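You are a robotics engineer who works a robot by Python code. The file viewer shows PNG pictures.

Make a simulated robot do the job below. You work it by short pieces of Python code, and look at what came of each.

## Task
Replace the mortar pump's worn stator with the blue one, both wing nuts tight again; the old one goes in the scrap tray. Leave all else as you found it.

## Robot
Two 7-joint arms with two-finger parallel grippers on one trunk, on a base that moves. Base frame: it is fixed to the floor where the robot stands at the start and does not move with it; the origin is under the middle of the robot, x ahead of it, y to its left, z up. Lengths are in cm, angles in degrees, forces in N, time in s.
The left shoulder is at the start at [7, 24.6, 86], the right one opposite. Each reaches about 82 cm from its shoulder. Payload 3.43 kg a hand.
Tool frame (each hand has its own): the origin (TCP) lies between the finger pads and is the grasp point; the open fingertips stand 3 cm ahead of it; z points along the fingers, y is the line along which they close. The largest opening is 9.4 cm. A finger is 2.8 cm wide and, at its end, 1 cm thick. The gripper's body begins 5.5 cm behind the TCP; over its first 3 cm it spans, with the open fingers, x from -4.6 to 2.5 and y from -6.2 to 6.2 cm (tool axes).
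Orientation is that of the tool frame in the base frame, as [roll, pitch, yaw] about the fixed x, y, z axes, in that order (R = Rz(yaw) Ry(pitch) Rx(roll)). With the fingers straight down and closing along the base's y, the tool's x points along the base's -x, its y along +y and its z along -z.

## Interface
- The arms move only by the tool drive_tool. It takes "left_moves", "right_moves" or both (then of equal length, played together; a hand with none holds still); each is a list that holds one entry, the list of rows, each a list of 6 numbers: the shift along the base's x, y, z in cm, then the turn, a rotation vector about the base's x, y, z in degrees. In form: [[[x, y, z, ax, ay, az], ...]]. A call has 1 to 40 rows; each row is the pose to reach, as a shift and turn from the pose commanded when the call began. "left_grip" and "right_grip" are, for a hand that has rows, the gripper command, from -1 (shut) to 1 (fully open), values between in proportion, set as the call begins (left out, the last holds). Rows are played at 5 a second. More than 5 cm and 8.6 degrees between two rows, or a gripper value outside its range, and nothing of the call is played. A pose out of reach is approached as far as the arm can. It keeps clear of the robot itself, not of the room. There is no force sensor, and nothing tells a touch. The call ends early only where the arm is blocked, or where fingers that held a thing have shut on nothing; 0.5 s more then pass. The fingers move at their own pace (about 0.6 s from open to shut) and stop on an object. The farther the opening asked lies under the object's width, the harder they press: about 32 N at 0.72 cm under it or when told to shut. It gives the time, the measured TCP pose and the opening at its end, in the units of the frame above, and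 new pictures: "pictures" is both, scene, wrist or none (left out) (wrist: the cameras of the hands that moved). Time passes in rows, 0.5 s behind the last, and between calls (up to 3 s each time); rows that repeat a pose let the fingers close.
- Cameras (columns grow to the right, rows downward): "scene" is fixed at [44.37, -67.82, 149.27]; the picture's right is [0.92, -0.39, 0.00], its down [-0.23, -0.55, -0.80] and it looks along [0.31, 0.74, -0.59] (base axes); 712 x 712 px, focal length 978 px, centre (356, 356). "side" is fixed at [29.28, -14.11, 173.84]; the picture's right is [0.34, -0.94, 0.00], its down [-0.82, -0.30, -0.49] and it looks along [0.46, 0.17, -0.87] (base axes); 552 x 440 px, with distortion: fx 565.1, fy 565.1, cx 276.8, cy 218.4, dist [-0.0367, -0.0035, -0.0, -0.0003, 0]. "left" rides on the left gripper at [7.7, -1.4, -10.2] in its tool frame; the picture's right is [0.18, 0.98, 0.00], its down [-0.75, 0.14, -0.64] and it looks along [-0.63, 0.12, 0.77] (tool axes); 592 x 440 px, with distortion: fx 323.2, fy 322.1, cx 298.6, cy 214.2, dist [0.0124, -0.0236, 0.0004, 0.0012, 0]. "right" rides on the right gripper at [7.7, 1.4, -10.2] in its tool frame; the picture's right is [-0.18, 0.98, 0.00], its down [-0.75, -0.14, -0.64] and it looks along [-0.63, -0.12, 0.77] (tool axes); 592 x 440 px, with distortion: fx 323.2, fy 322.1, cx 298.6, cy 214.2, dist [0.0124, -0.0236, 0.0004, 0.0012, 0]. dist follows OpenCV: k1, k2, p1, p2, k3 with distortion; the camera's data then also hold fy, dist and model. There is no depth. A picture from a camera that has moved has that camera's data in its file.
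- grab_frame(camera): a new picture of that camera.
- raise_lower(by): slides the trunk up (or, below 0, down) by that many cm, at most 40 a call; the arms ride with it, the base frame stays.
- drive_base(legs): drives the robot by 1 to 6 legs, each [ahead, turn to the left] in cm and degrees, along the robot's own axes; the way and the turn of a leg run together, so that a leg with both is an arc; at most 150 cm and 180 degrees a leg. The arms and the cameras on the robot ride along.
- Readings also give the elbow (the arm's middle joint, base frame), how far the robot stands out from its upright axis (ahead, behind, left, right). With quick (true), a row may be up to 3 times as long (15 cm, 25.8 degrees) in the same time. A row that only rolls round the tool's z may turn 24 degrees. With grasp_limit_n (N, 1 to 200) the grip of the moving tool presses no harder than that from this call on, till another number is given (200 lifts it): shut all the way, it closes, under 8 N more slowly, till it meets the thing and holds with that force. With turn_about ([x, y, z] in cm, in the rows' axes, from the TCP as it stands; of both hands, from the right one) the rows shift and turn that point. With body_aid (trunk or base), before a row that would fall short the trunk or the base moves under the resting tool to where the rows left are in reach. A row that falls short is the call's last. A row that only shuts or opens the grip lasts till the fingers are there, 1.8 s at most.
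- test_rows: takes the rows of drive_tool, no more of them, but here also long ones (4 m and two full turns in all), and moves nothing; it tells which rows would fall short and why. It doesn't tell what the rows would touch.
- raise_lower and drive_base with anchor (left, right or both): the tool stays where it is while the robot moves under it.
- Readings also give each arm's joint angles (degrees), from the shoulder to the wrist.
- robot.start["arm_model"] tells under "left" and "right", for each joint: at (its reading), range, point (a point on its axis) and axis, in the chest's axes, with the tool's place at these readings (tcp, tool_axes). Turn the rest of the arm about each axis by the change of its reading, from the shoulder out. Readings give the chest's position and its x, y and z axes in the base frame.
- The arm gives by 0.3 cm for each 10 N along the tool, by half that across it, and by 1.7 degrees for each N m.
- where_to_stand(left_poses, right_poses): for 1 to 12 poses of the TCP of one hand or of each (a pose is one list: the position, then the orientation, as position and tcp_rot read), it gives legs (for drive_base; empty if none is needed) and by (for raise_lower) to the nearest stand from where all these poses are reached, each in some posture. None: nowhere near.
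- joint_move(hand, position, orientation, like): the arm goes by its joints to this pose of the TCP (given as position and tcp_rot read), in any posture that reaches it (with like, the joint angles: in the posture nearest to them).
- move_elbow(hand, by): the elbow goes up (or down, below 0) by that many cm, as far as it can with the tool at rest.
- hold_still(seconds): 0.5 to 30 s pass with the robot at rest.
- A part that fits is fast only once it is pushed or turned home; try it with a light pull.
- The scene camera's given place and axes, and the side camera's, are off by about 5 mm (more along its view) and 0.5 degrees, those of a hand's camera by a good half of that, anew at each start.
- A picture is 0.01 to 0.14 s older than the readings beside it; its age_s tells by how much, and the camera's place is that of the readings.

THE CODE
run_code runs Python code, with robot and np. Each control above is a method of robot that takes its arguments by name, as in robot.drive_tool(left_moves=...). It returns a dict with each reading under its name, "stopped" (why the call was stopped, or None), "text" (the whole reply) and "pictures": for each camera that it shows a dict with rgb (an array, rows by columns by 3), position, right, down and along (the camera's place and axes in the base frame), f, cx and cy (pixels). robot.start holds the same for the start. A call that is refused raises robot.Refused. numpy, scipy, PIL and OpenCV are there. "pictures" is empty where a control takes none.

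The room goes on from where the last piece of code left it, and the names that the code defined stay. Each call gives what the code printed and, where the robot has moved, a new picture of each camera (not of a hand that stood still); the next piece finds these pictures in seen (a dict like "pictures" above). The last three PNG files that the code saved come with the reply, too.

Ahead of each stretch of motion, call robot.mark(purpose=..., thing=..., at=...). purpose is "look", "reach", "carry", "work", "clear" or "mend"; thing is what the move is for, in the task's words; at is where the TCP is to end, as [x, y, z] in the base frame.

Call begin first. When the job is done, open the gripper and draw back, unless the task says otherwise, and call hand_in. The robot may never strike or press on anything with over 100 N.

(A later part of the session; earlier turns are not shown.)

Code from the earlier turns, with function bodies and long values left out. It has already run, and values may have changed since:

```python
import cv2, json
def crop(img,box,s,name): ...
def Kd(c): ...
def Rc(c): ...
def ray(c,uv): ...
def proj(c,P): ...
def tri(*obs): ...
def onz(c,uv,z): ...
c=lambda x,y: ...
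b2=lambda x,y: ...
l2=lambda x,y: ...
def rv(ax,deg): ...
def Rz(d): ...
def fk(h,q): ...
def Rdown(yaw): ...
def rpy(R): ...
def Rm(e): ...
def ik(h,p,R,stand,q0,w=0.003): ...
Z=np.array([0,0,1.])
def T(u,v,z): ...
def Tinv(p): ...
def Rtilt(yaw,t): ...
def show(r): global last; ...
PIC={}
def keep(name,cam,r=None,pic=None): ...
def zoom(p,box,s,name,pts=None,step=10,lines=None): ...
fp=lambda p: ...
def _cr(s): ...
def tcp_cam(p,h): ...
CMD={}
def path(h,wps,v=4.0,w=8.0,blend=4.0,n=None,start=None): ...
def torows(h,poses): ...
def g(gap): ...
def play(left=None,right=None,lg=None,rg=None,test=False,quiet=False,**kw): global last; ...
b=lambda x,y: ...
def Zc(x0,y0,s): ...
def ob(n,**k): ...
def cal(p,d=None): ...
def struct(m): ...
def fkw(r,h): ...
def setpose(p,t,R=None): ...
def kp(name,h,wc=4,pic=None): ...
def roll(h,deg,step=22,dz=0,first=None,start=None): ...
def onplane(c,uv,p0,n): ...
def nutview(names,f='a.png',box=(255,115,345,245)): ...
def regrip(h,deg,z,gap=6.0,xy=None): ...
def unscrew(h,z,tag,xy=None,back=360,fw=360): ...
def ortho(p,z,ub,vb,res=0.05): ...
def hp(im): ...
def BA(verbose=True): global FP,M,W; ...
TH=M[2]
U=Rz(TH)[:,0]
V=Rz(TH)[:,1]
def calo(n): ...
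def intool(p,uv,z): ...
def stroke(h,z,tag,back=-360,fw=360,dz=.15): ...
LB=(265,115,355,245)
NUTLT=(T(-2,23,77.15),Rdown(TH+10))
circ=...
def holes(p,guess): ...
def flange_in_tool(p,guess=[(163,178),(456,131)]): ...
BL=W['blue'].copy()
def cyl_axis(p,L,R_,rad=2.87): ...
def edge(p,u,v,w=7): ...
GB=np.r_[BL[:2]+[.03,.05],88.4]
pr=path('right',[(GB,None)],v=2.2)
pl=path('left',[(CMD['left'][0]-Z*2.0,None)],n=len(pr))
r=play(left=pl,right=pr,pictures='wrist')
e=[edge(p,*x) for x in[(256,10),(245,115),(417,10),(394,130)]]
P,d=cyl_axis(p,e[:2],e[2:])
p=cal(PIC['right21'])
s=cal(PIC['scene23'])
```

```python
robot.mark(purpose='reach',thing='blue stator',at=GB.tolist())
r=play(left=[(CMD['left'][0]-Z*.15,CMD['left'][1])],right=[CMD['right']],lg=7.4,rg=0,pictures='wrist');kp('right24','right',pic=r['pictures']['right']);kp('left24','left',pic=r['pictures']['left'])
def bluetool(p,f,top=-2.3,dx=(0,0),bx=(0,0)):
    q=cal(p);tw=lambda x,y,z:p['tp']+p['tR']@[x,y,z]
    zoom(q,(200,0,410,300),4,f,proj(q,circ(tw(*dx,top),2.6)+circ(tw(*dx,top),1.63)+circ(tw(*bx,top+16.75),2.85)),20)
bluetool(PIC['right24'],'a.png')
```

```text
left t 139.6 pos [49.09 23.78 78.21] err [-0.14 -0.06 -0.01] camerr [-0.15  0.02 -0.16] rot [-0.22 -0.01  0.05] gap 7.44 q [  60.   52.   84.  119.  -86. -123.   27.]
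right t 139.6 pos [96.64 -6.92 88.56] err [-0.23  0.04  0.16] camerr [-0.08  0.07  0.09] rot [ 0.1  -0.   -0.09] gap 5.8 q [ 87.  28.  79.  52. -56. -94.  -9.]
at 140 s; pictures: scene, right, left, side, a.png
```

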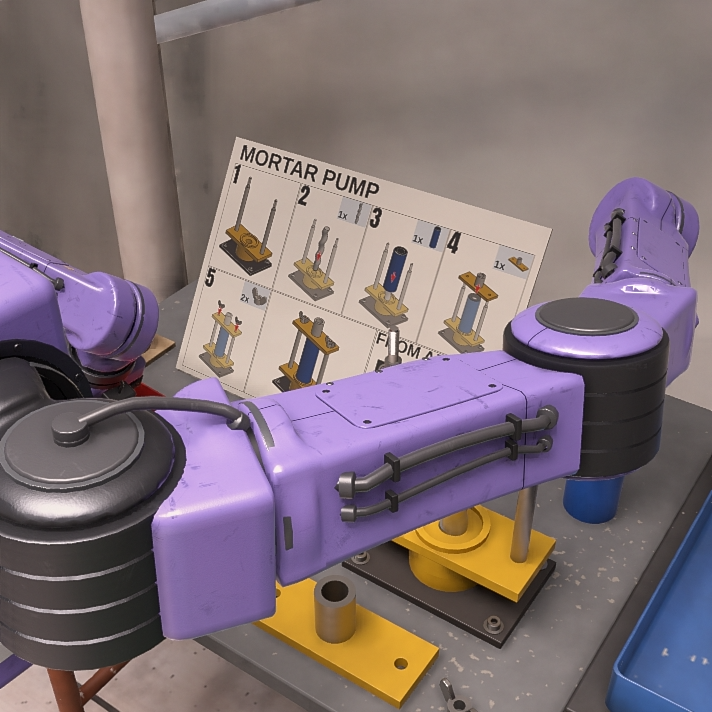

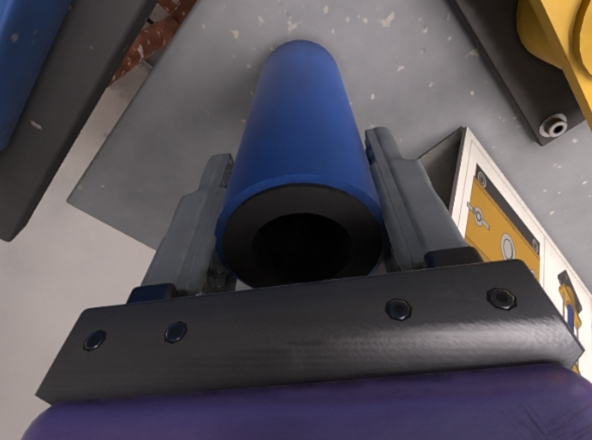

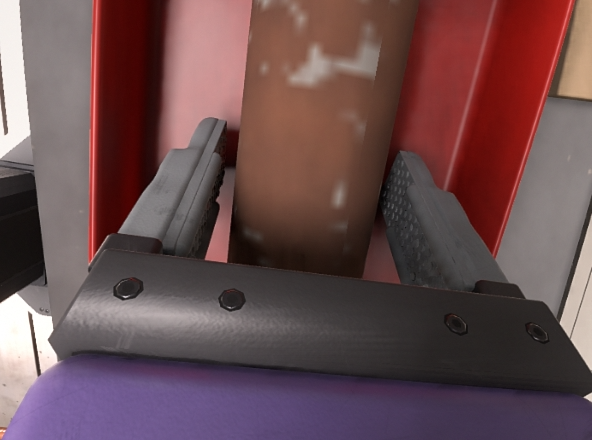

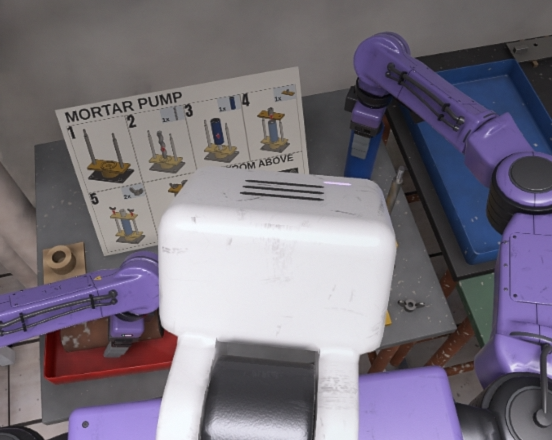

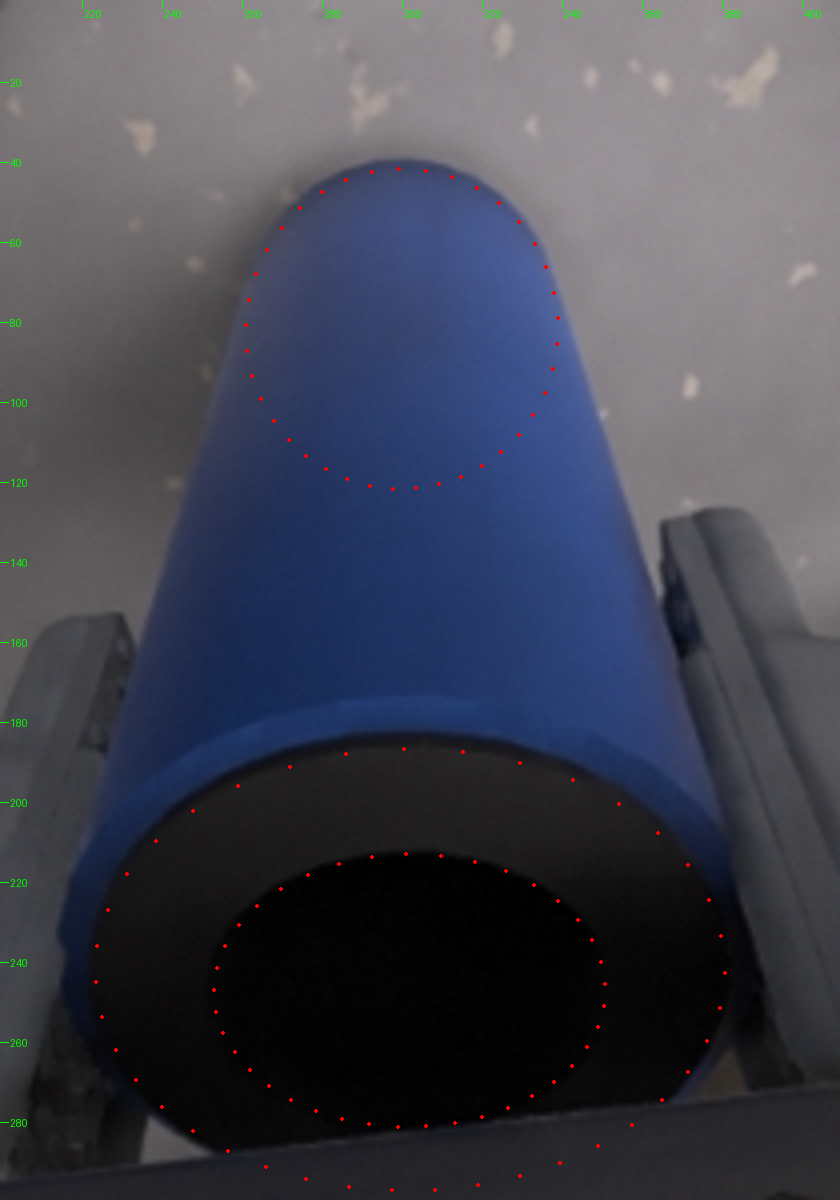

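```python
RB=CMD['right'][1]
pr=[(GB+Z*.4,RB),(GB+Z*1.3,RB)]
pr+=path('right',[(GB+Z*7,None),(T(9,-4,112),None),(T(1,-.4,112.3),None)],v=2.8,start=pr[-1],blend=4)
pr+=[(T(.25,-.1,112.2),RB),(T(0,0,112.1),RB)]
NUTLP=(NUTLT[0].copy(),Rdown(TH-35))
pl=path('left',[(CMD['left'][0]+Z*8-V*2,None),(T(-3,27,90),Rtilt(TH-50,-5)),(NUTLP[0]+Z*7,NUTLP[1])],n=len(pr))
print([Tinv(x[0]).round(1).tolist() for x in pr])
t_=play(left=pl,right=pr,test=True)
if 'every row' in t_['text']:
    robot.mark(purpose='carry',thing='blue stator',at=T(0,0,94.5).tolist())
    r=play(left=pl,right=pr,pictures='wrist');kp('right25','right',pic=r['pictures']['right']);kp('left25','left',pic=r['pictures']['left'])
    bluetool(PIC['right25'],'a.png')
```

```text
[[16.3, -8.1, 88.8], [16.3, -8.1, 89.7], [16.3, -8.1, 91.1], [16.3, -8.1, 93.8], [15.8, -7.8, 96.4], [14.8, -7.3, 98.9], [13.7, -6.6, 101.4], [12.6, -6.0, 103.8], [11.5, -5.4, 106.3], [10.4, -4.8, 108.8], [9.0, -4.1, 110.7], [7.1, -3.2, 111.8], [4.8, -2.1, 112.2], [2.3, -1.0, 112.3], [1.0, -0.4, 112.3], [0.2, -0.1, 112.2], [0.0, 0.0, 112.1]]
every row is in reach
left t 144.3 pos [64.5   9.21 84.06] err [-0.09 -0.08 -0.09] camerr [-0.11 -0.03 -0.19] rot [ 0.   -0.   -0.19] gap 7.44 q [  69.   29.   92.  103.  -77. -104.   79.]
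right t 144.3 pos [ 78.75  -8.85 112.14] err [0.03 0.11 0.04] camerr [-0.09 -0.04 -0.07] rot [ 0.1   0.1  -0.09] gap 5.8 q [ 121.   46.   78.  102.  -28. -118.   33.]
at 144 s; pictures: scene, right, left, side, a.png
```

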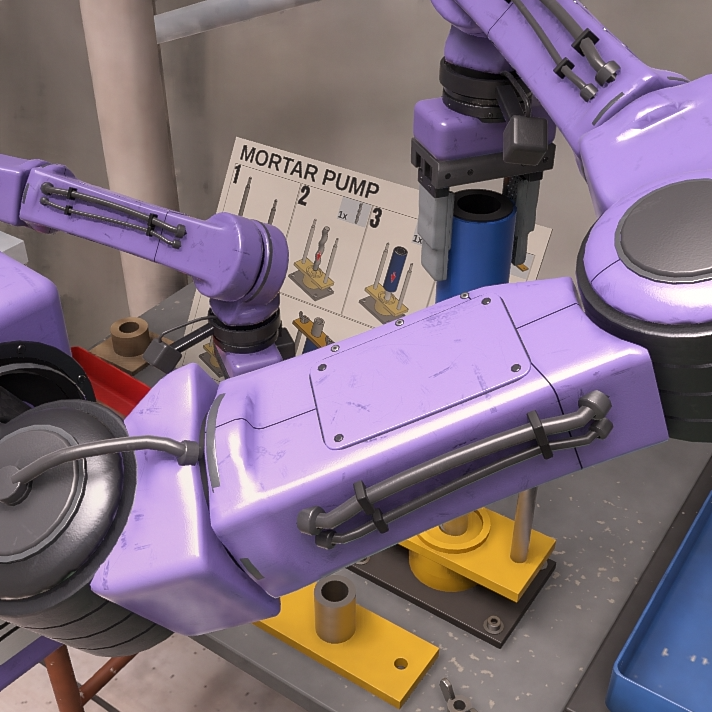

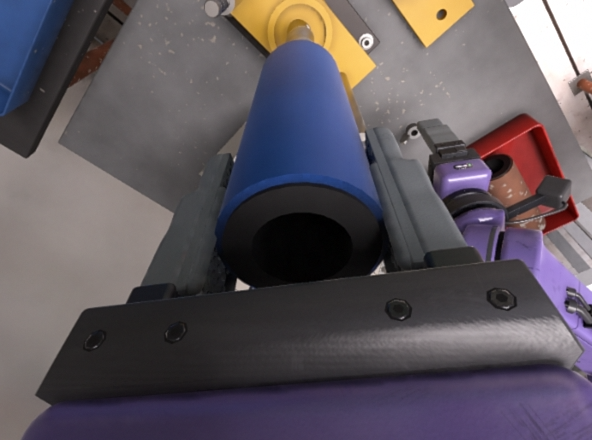

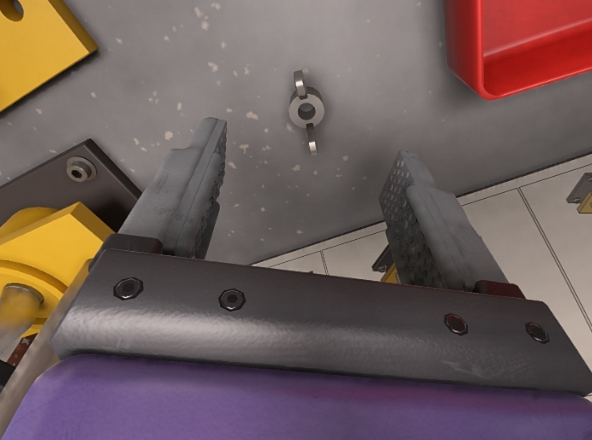

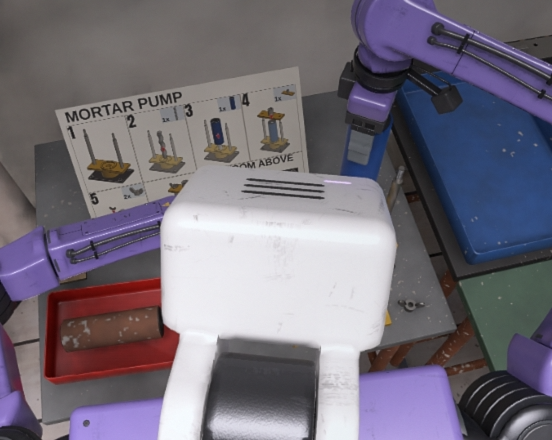

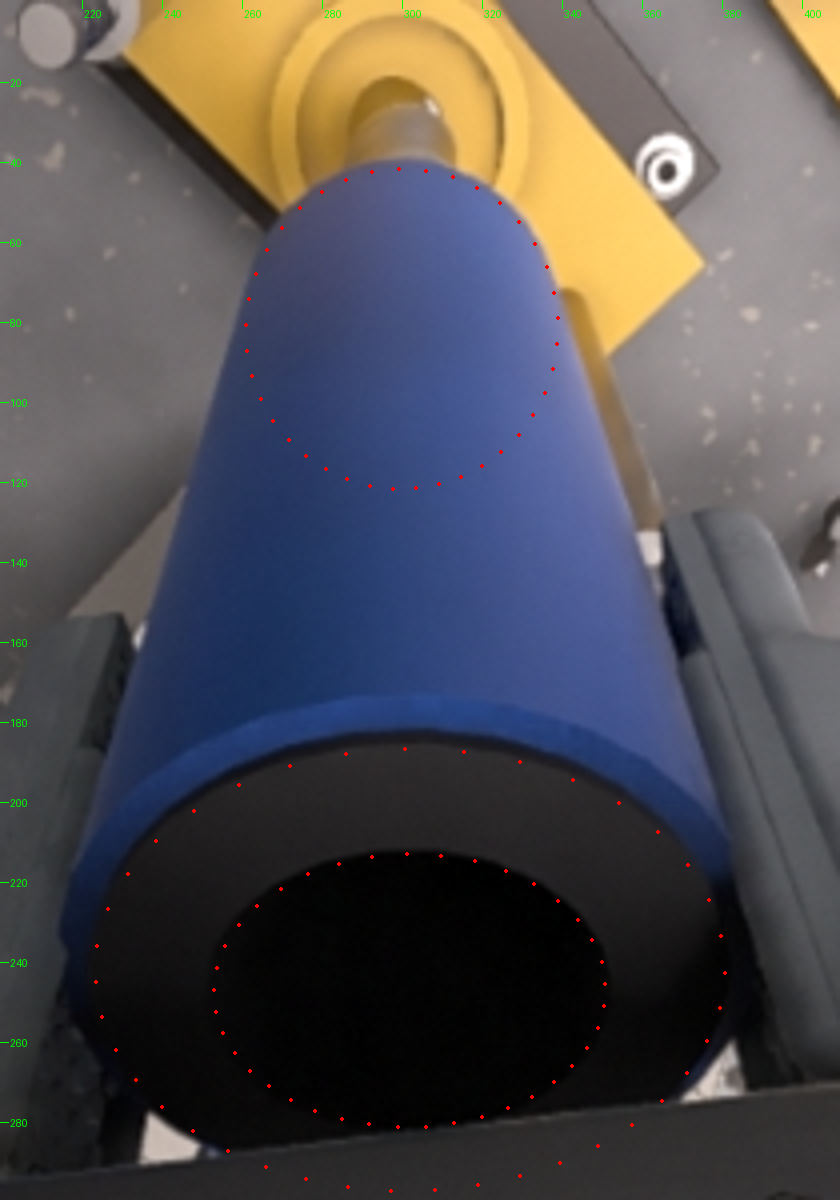

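```python
p=PIC['right25'];q=cal(p);tw=lambda x,y,z:p['tp']+p['tR']@[x,y,z]
zoom(q,(195,0,385,100),7,'a.png',proj(q,circ(T(0,0,80.6),3.0)+circ(T(0,0,80.6),3.72)+[W['studR'],W['bolt1'],W['low1']]+circ(tw(.15,.04,14.5),2.87)))
print(Tinv(tw(.15,.04,14.5)),Tinv(tw(0,0.02,-2.3)))
s=cal(PIC['scene21']);print('rotor top',Tinv(onz(s,(464.2,395.2),95.8)),Tinv(onz(s,(464.2,395.2),95.6)))
```

```text
[-0.14 -0.08 97.6 ] [ -0.02   0.03 114.4 ]
rotor top [ 0.26 -0.09 95.8 ] [ 0.49  0.02 95.6 ]
at 144 s; pictures: a.png
```

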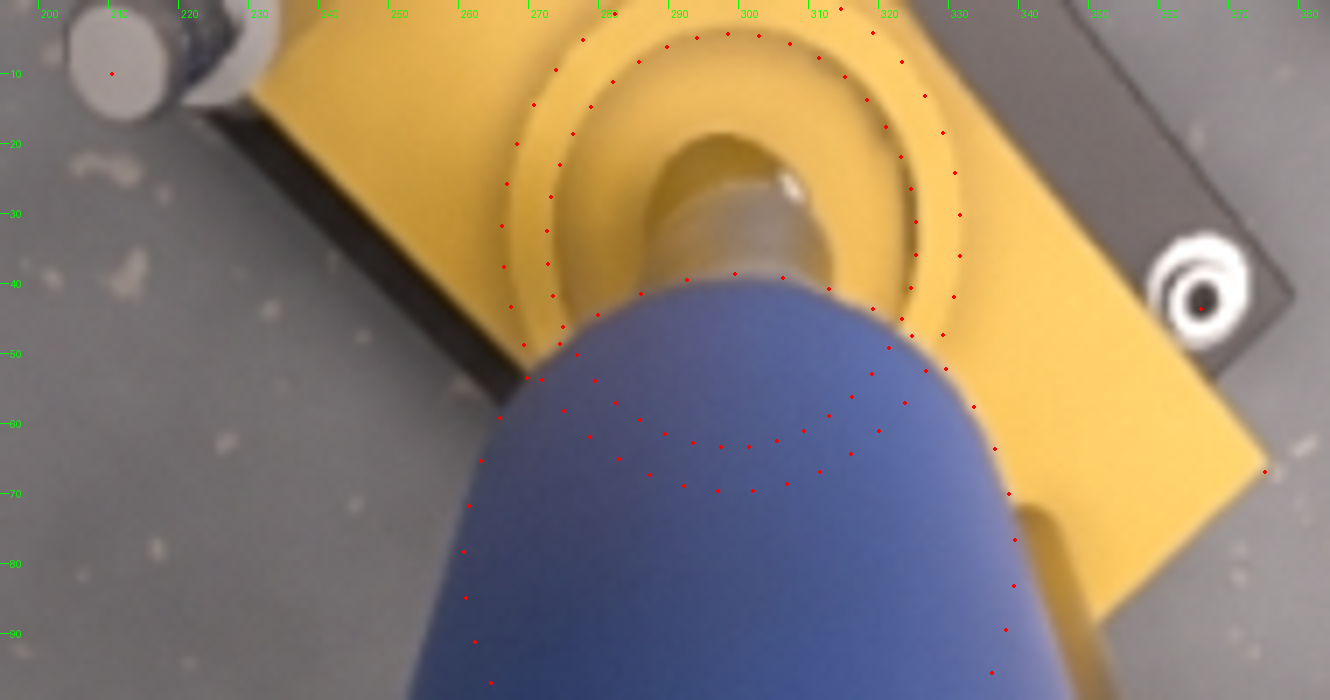

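```python
robot.mark(purpose='work',thing='blue stator',at=T(0,0,94.5).tolist())
r=play(right=[(T(.1,0,z),RB) for z in(111.6,110.9,110.4,110,109.5,109)],pictures='wrist');kp('right26','right',pic=r['pictures']['right'])
bluetool(PIC['right26'],'a.png',bx=(.12,.04))
```

```text
right t 146.0 pos [ 78.83  -9.04 109.09] err [ 0.02 -0.13  0.09] camerr [-0.03 -0.17 -0.15] rot [ 0.1   0.1  -0.09] gap 5.8 q [ 116.   48.   78.  104.  -33. -114.   32.]
at 146 s; pictures: scene, right, side, a.png
```

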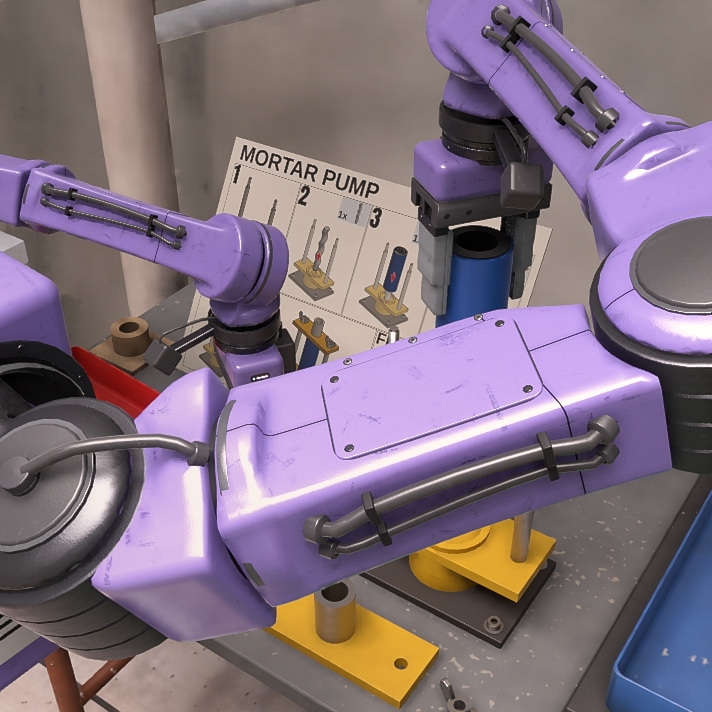

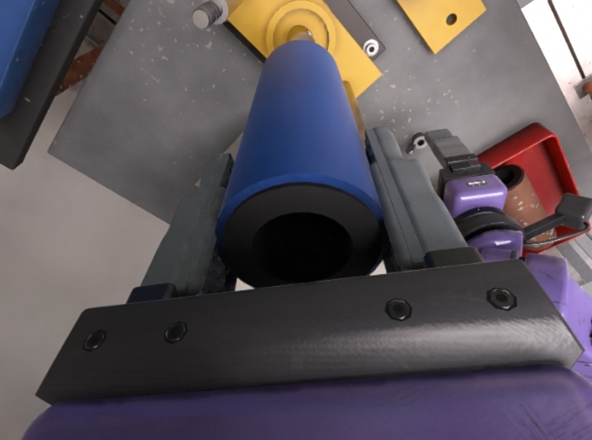

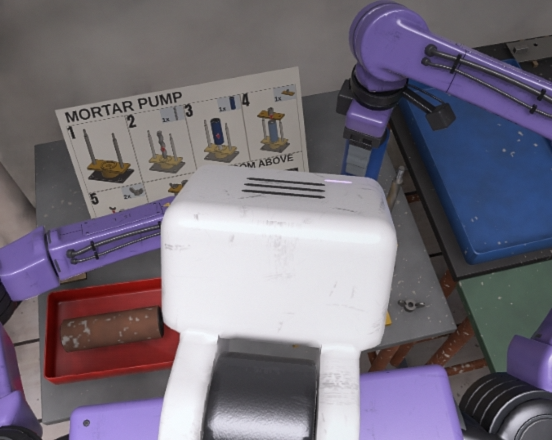

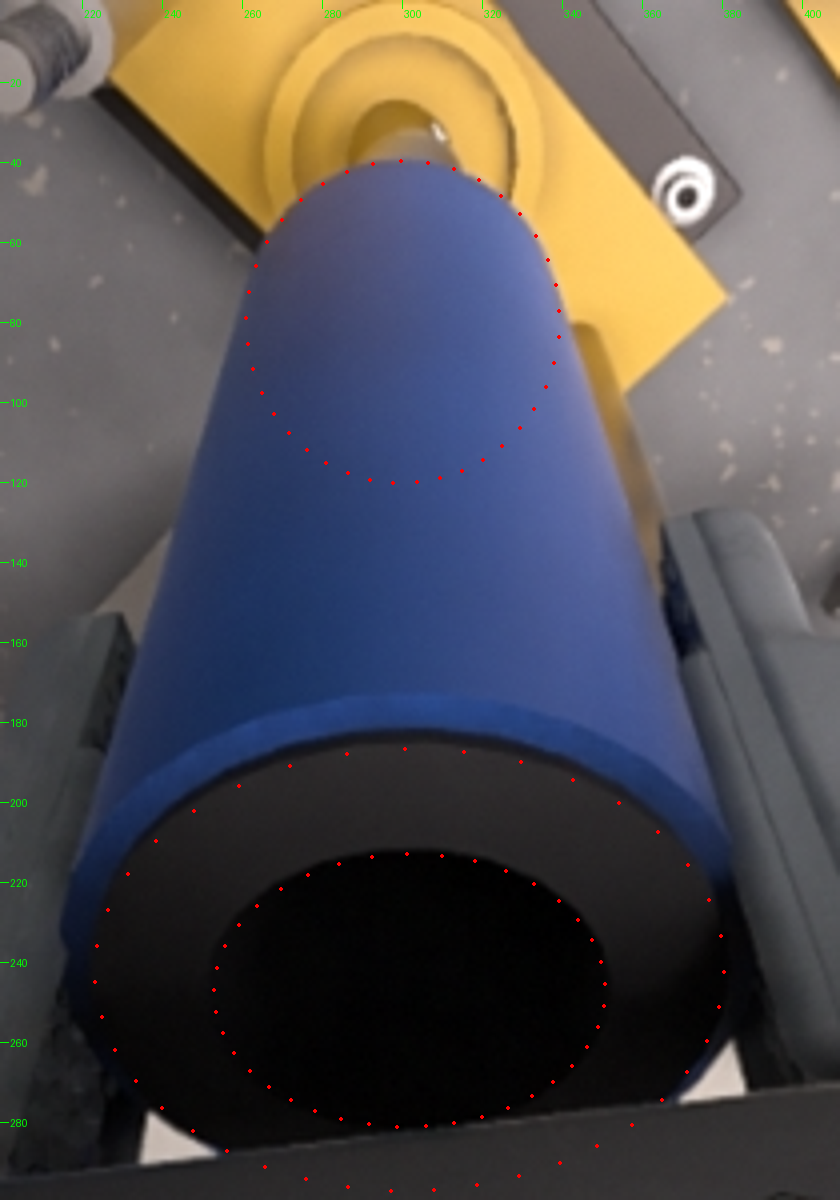

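```python
r=play(right=path('right',[(T(.05,0.02,95.6),RB)],v=2),pictures='wrist');p=kp('right27','right',pic=r['pictures']['right'])
q=cal(p);tw=lambda x,y,z:p['tp']+p['tR']@[x,y,z]
zoom(q,(225,10,425,110),7,'a.png',proj(q,circ(T(0,0,80.6),3.0)+circ(T(0,0,80.6),3.72)+[W['bolt1'],W['low1']]))
f=robot.grab_frame(camera='left');kp('left27','left',pic=f['pictures']['left']);zoom(PIC['left27'],(0,200,130,380),6,'b.png')
```

```text
right t 148.2 pos [78.72 -9.   95.75] err [-0.03 -0.08  0.15] camerr [ 0.   -0.07  0.05] rot [ 0.1   0.1  -0.09] gap 5.8 q [100.  49.  76. 108. -55. -99.  27.]
at 148 s; pictures: scene, right, side, a.png, b.png
```

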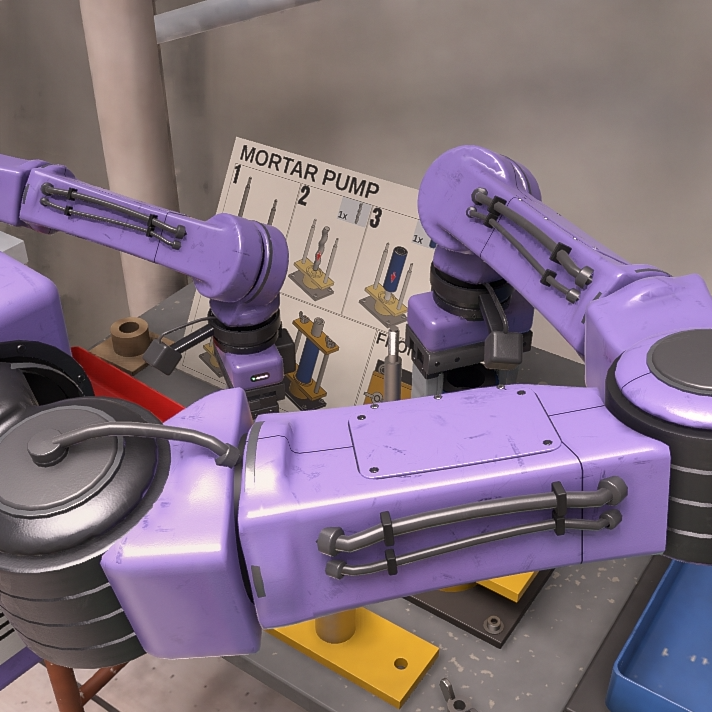

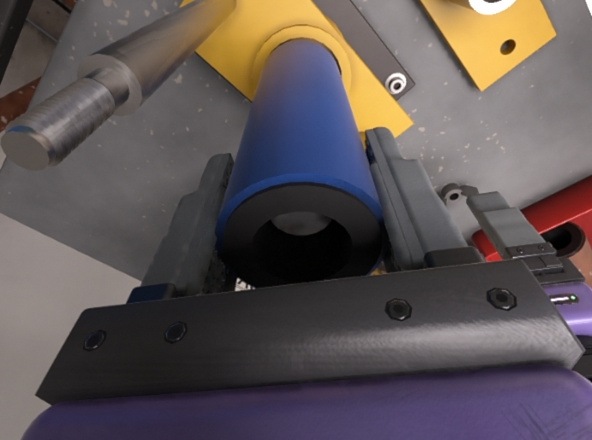

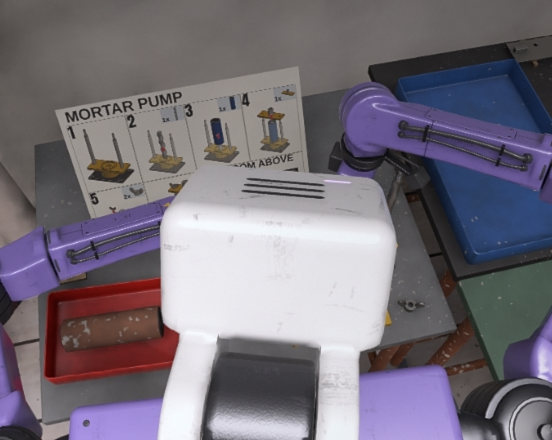

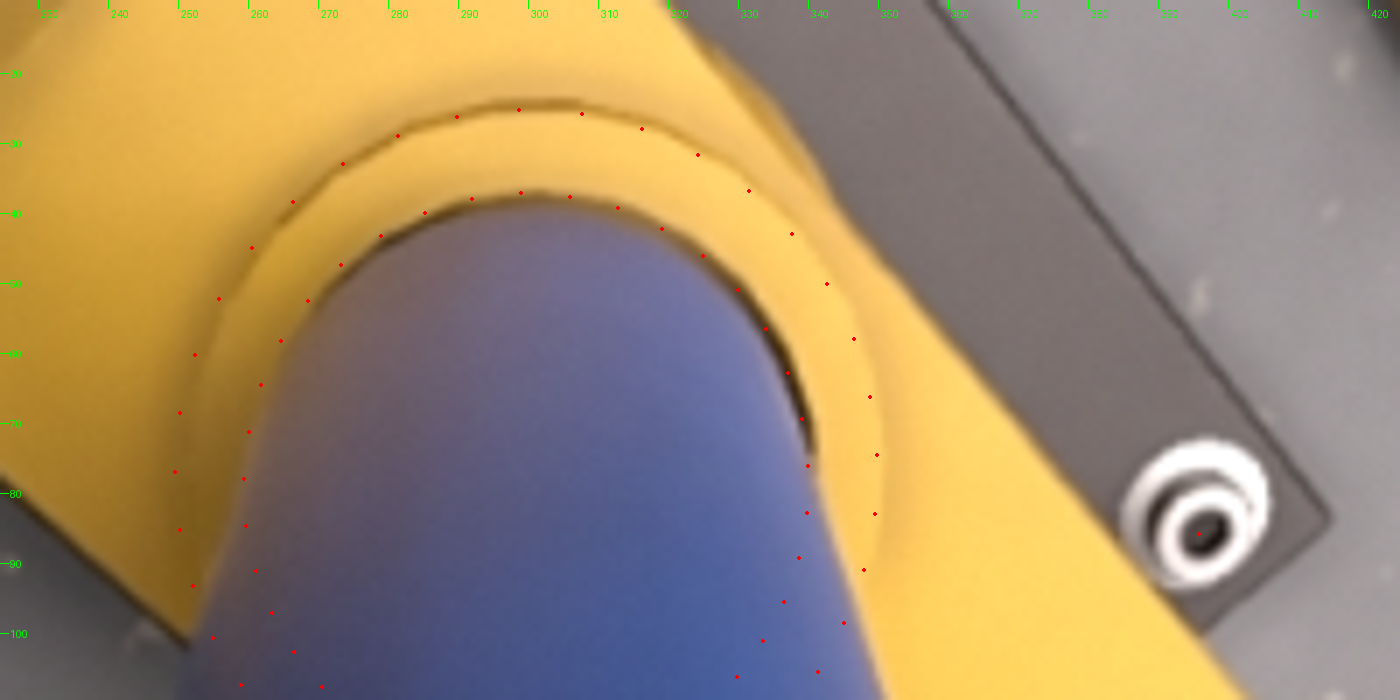

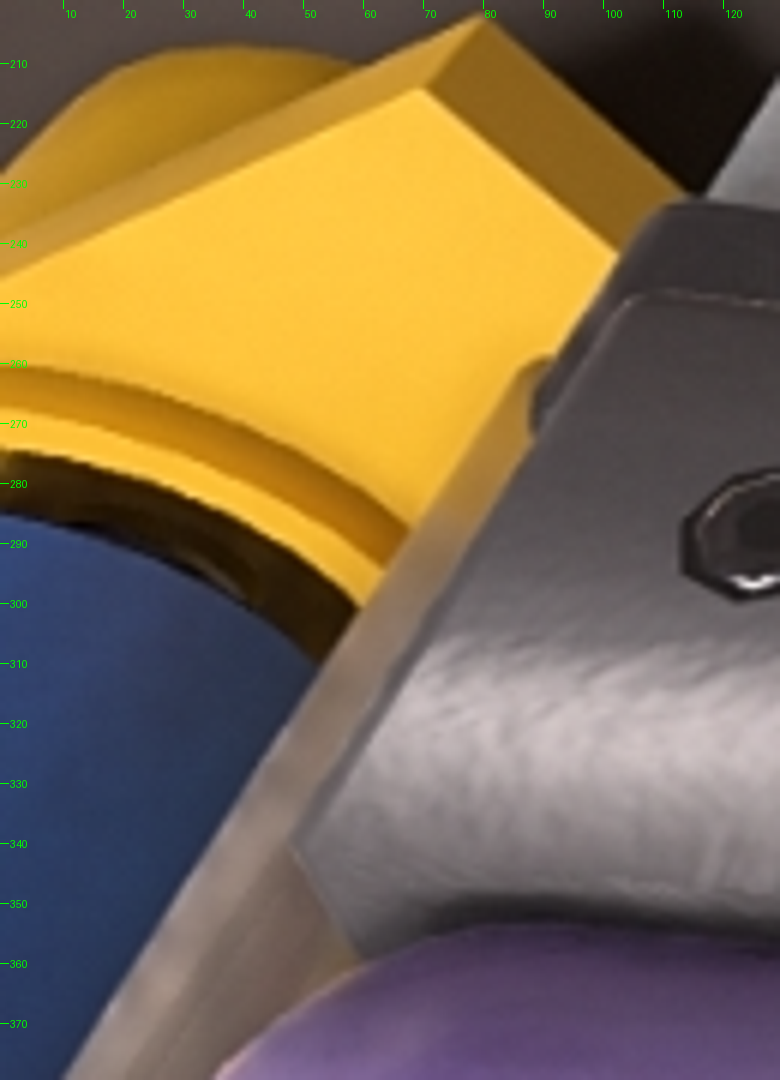

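```python
c0=CMD['right'][0]+.06*RB[:,1]
r=play(right=[(np.r_[c0[:2],z],RB) for z in(95.25,94.9,94.6,94.3,94.05)],pictures='both');p=kp('right28','right',pic=r['pictures']['right']);kp('left28','left',pic=r['pictures']['left'])
bluetool(p,'a.png',bx=(.12,.04));zoom(PIC['left28'],(0,200,130,380),6,'b.png')
q=cal(p);zoom(q,(0,60,160,220),5,'c.png',proj(q,circ(W['studR'],.38,12)))
```

```text
right t 149.5 pos [78.71 -8.83 94.7 ] err [0.02 0.09 0.65] camerr [-0.02  0.    0.35] rot [ 0.29 -0.21  0.11] gap 5.8 q [ 99.  49.  76. 108. -57. -97.  26.]
Traceback (most recent call last):
  File "code52", line 3, in <module>
    r=play(right=[(np.r_[c0[:2],z],RB) for z in(95.25,94.9,94.6,94.3,94.05)],pictures='both');p=kp('right28','right',pic=r['pictures']['right']);kp('left28','left',pic=r['pictures']['left'])
                                                                                                                                                                        ~~~~~~~~~~~~~^^^^^^^^
KeyError: 'left'
at 149 s; pictures: scene, right, side
```

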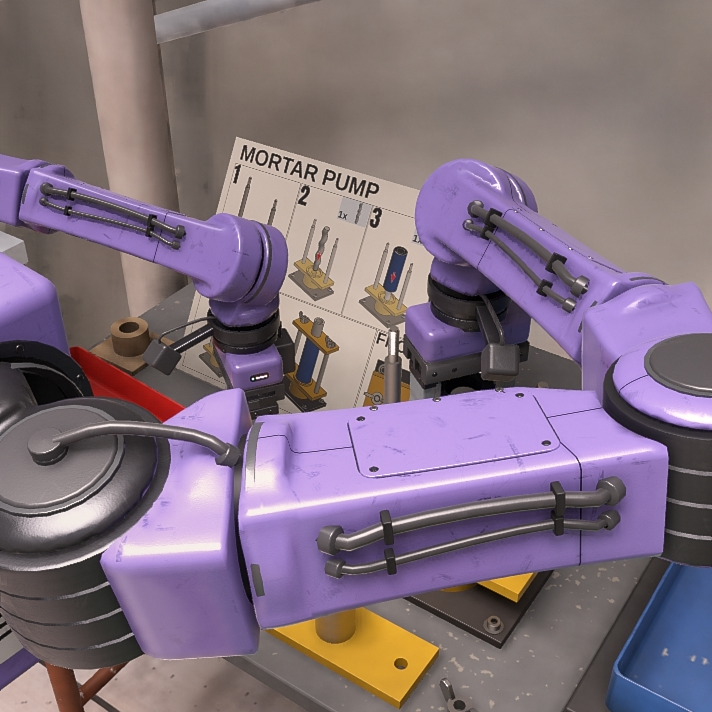

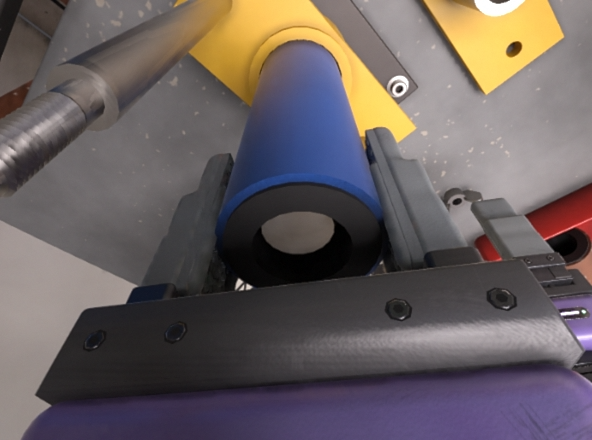

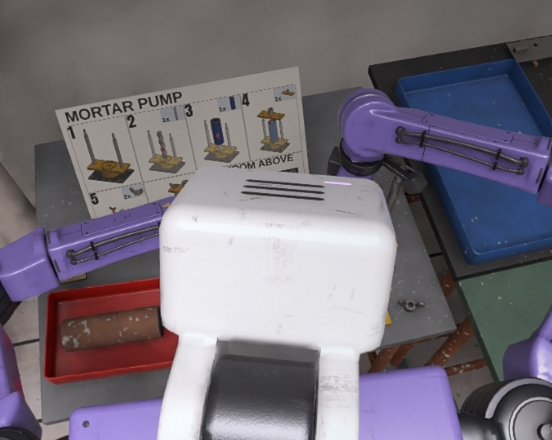

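```python
f=robot.grab_frame(camera='left');kp('left28','left',pic=f['pictures']['left']);zoom(PIC['left28'],(0,200,130,380),6,'b.png')
bluetool(PIC['right28'],'a.png',bx=(.12,.04))
s=cal(PIC['scene23']);zoom(s,(240,560,480,712),5,'c.png',proj(s,circ(T(-13.3,4.6,80.12),1.9)+circ(T(-13.3,4.6-7.19,75.1),.62,12)+[T(-13.3+i*3.39,4.6-9.18,75.1) for i in(-1,1)]))
```

```text
at 149 s; pictures: b.png, a.png, c.png
```

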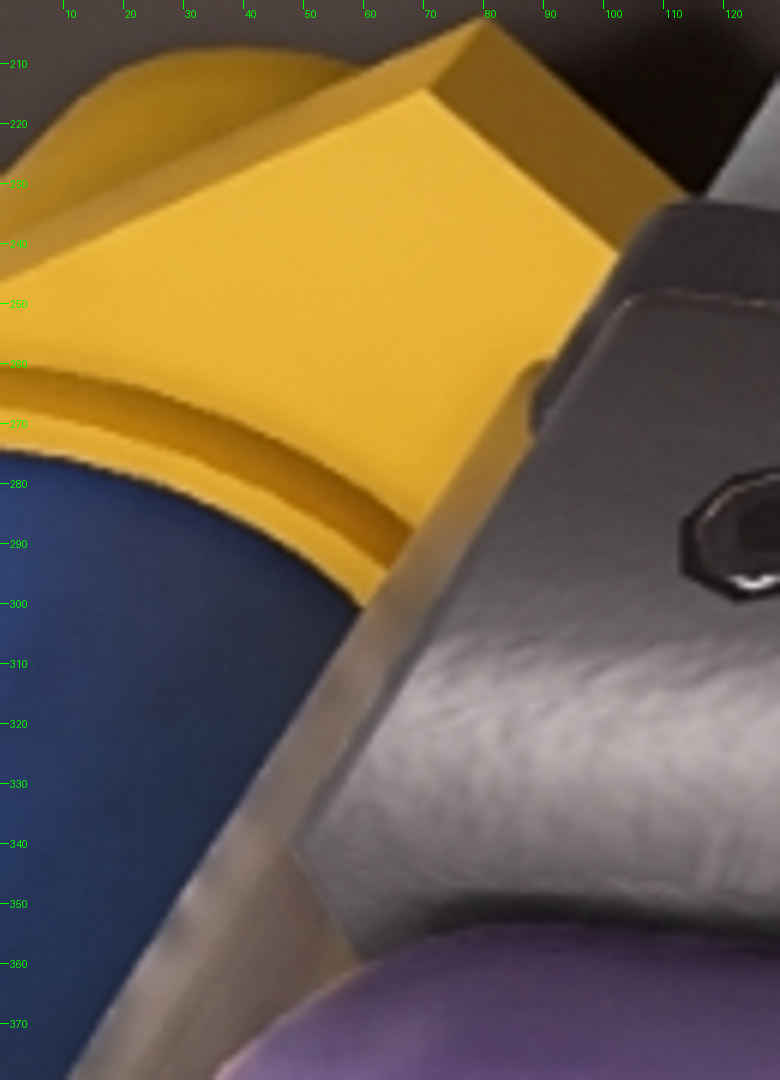

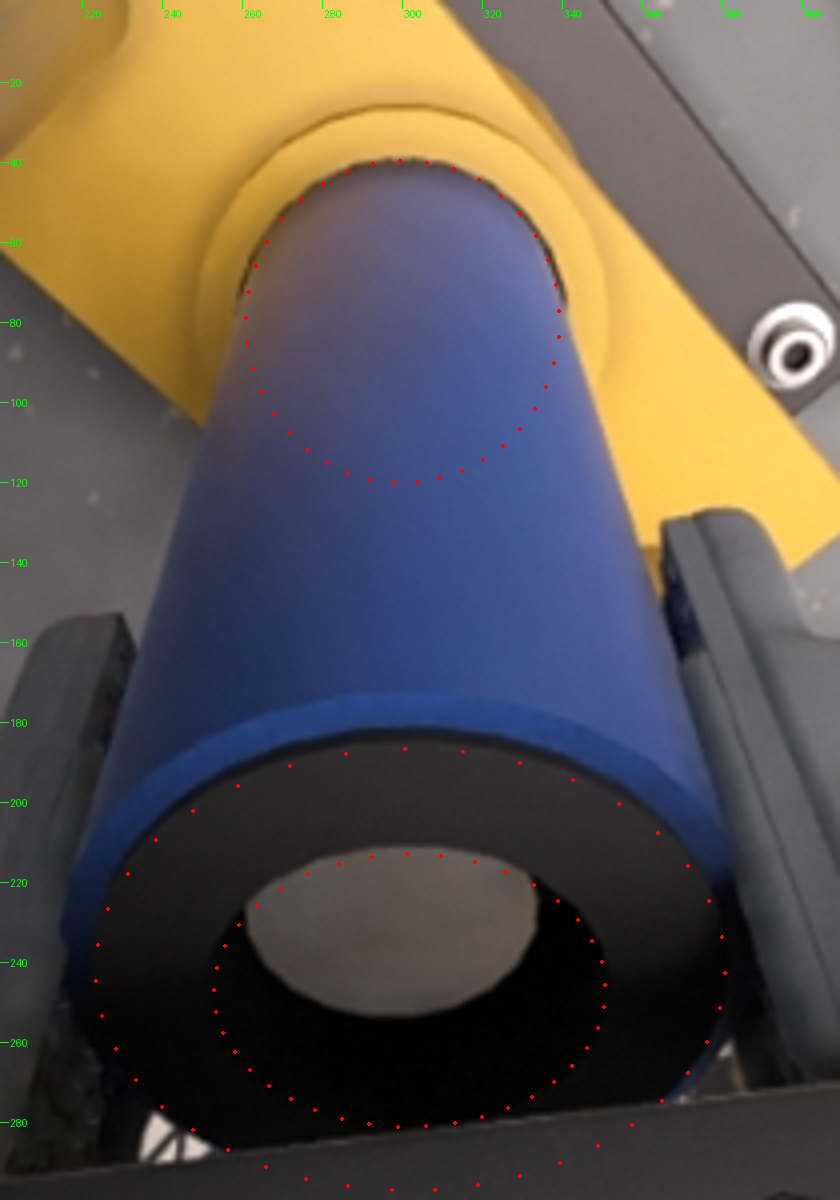

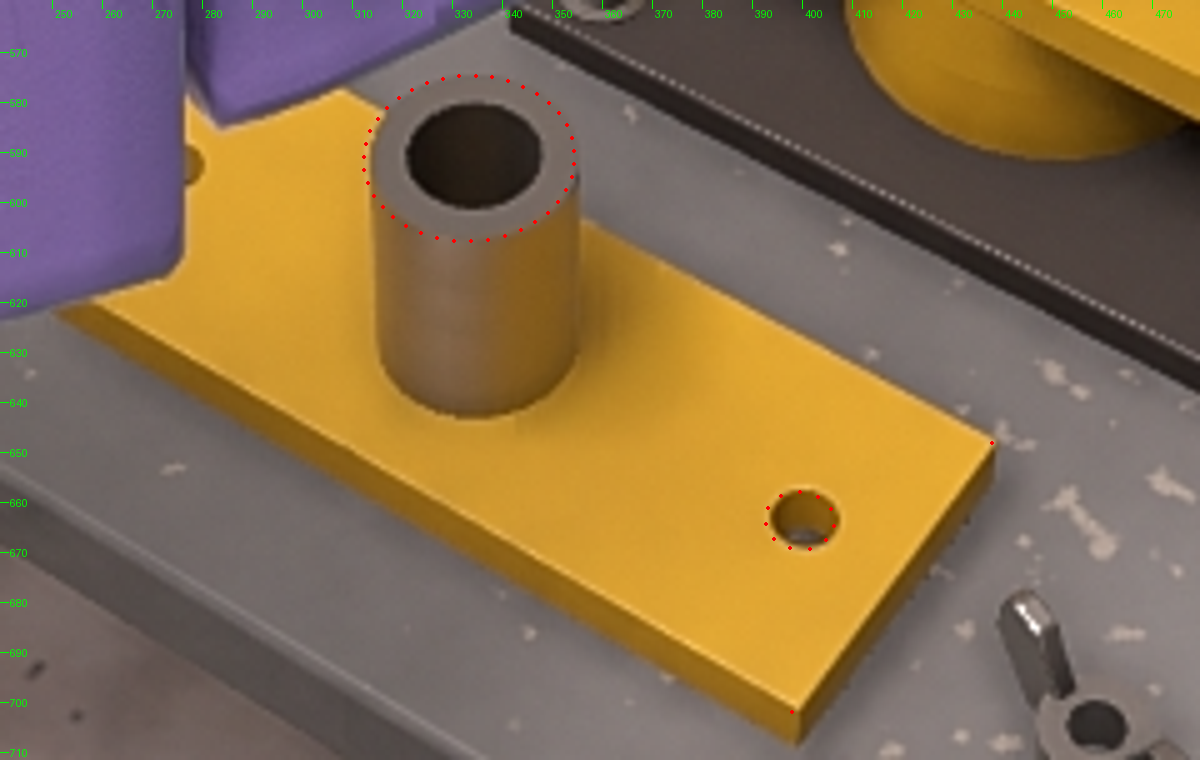

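```python
print(Tinv(onz(cal(PIC['left25']),(307,110.3),75.2)))
c0=np.r_[CMD['right'][0][:2],94.55]
FG=(T(-13.23,4.6,78.7),Rdown(TH))
pr=[(c0,RB)]*2+path('right',[(c0+Z*9,Rdown(TH+50)),(T(-13.2,3,104),Rdown(TH+22)),(FG[0]+Z*5,Rdown(TH))],start=(c0,RB),blend=4)[:-1]+[(FG[0]+Z*d,FG[1]) for d in(4,1.8,.5,0)]
pl=path('left',[NUTLP],v=2);pl=[CMD['left']]*(len(pr)-len(pl))+pl
print([Tinv(x[0]).round(1).tolist() for x in pr])
t_=play(left=pl,right=pr,test=True)
if 'every row' in t_['text']:
    robot.mark(purpose='reach',thing='top flange',at=FG[0].tolist())
    r=play(left=pl,right=pr,rg=7.0,lg=4.5,pictures='both');kp('right29','right',pic=r['pictures']['right']);kp('left29','left',pic=r['pictures']['left']);keep('scene29','scene',pic=r['pictures']['scene'])
    nutview(['left14','left29'],'b.png',LB);nutview(['scene16','scene29'],'a.png',(420,355,510,420))
    q=cal(PIC['right29']);zoom(q,(200,100,400,300),5,'c.png',proj(q,circ(q['tp']+q['tR']@[0,0,-1.42],1.9)))
```

```text
[-2.03 23.05 75.2 ]
[[0.0, 0.1, 94.6], [0.0, 0.1, 94.6], [0.0, 0.1, 96.5], [-0.0, 0.1, 100.4], [-1.4, 0.4, 103.0], [-4.5, 1.1, 103.7], [-8.2, 1.9, 103.8], [-11.5, 2.7, 103.5], [-13.1, 3.2, 101.3], [-13.2, 3.5, 97.5], [-13.2, 3.8, 93.5], [-13.2, 4.1, 89.6], [-13.2, 4.4, 85.7], [-13.2, 4.6, 82.7], [-13.2, 4.6, 80.5], [-13.2, 4.6, 79.2], [-13.2, 4.6, 78.7]]
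every row is in reach
left t 154.2 pos [64.65  9.12 77.1 ] err [ 0.06 -0.17 -0.05] camerr [-0.07 -0.05 -0.18] rot [ 0.   -0.   -0.19] gap 4.54 q [ 61.  26.  90.  96. -88. -97.  72.]
right t 154.2 pos [ 65.19 -12.24  78.78] err [0.08 0.02 0.08] camerr [-0.16  0.09  0.03] rot [-0.   -0.    0.21] gap 7.0 q [ 90.  46.  55. 125. -91. -73.  99.]
at 154 s; pictures: scene, right, left, side, b.png, a.png, c.png
```

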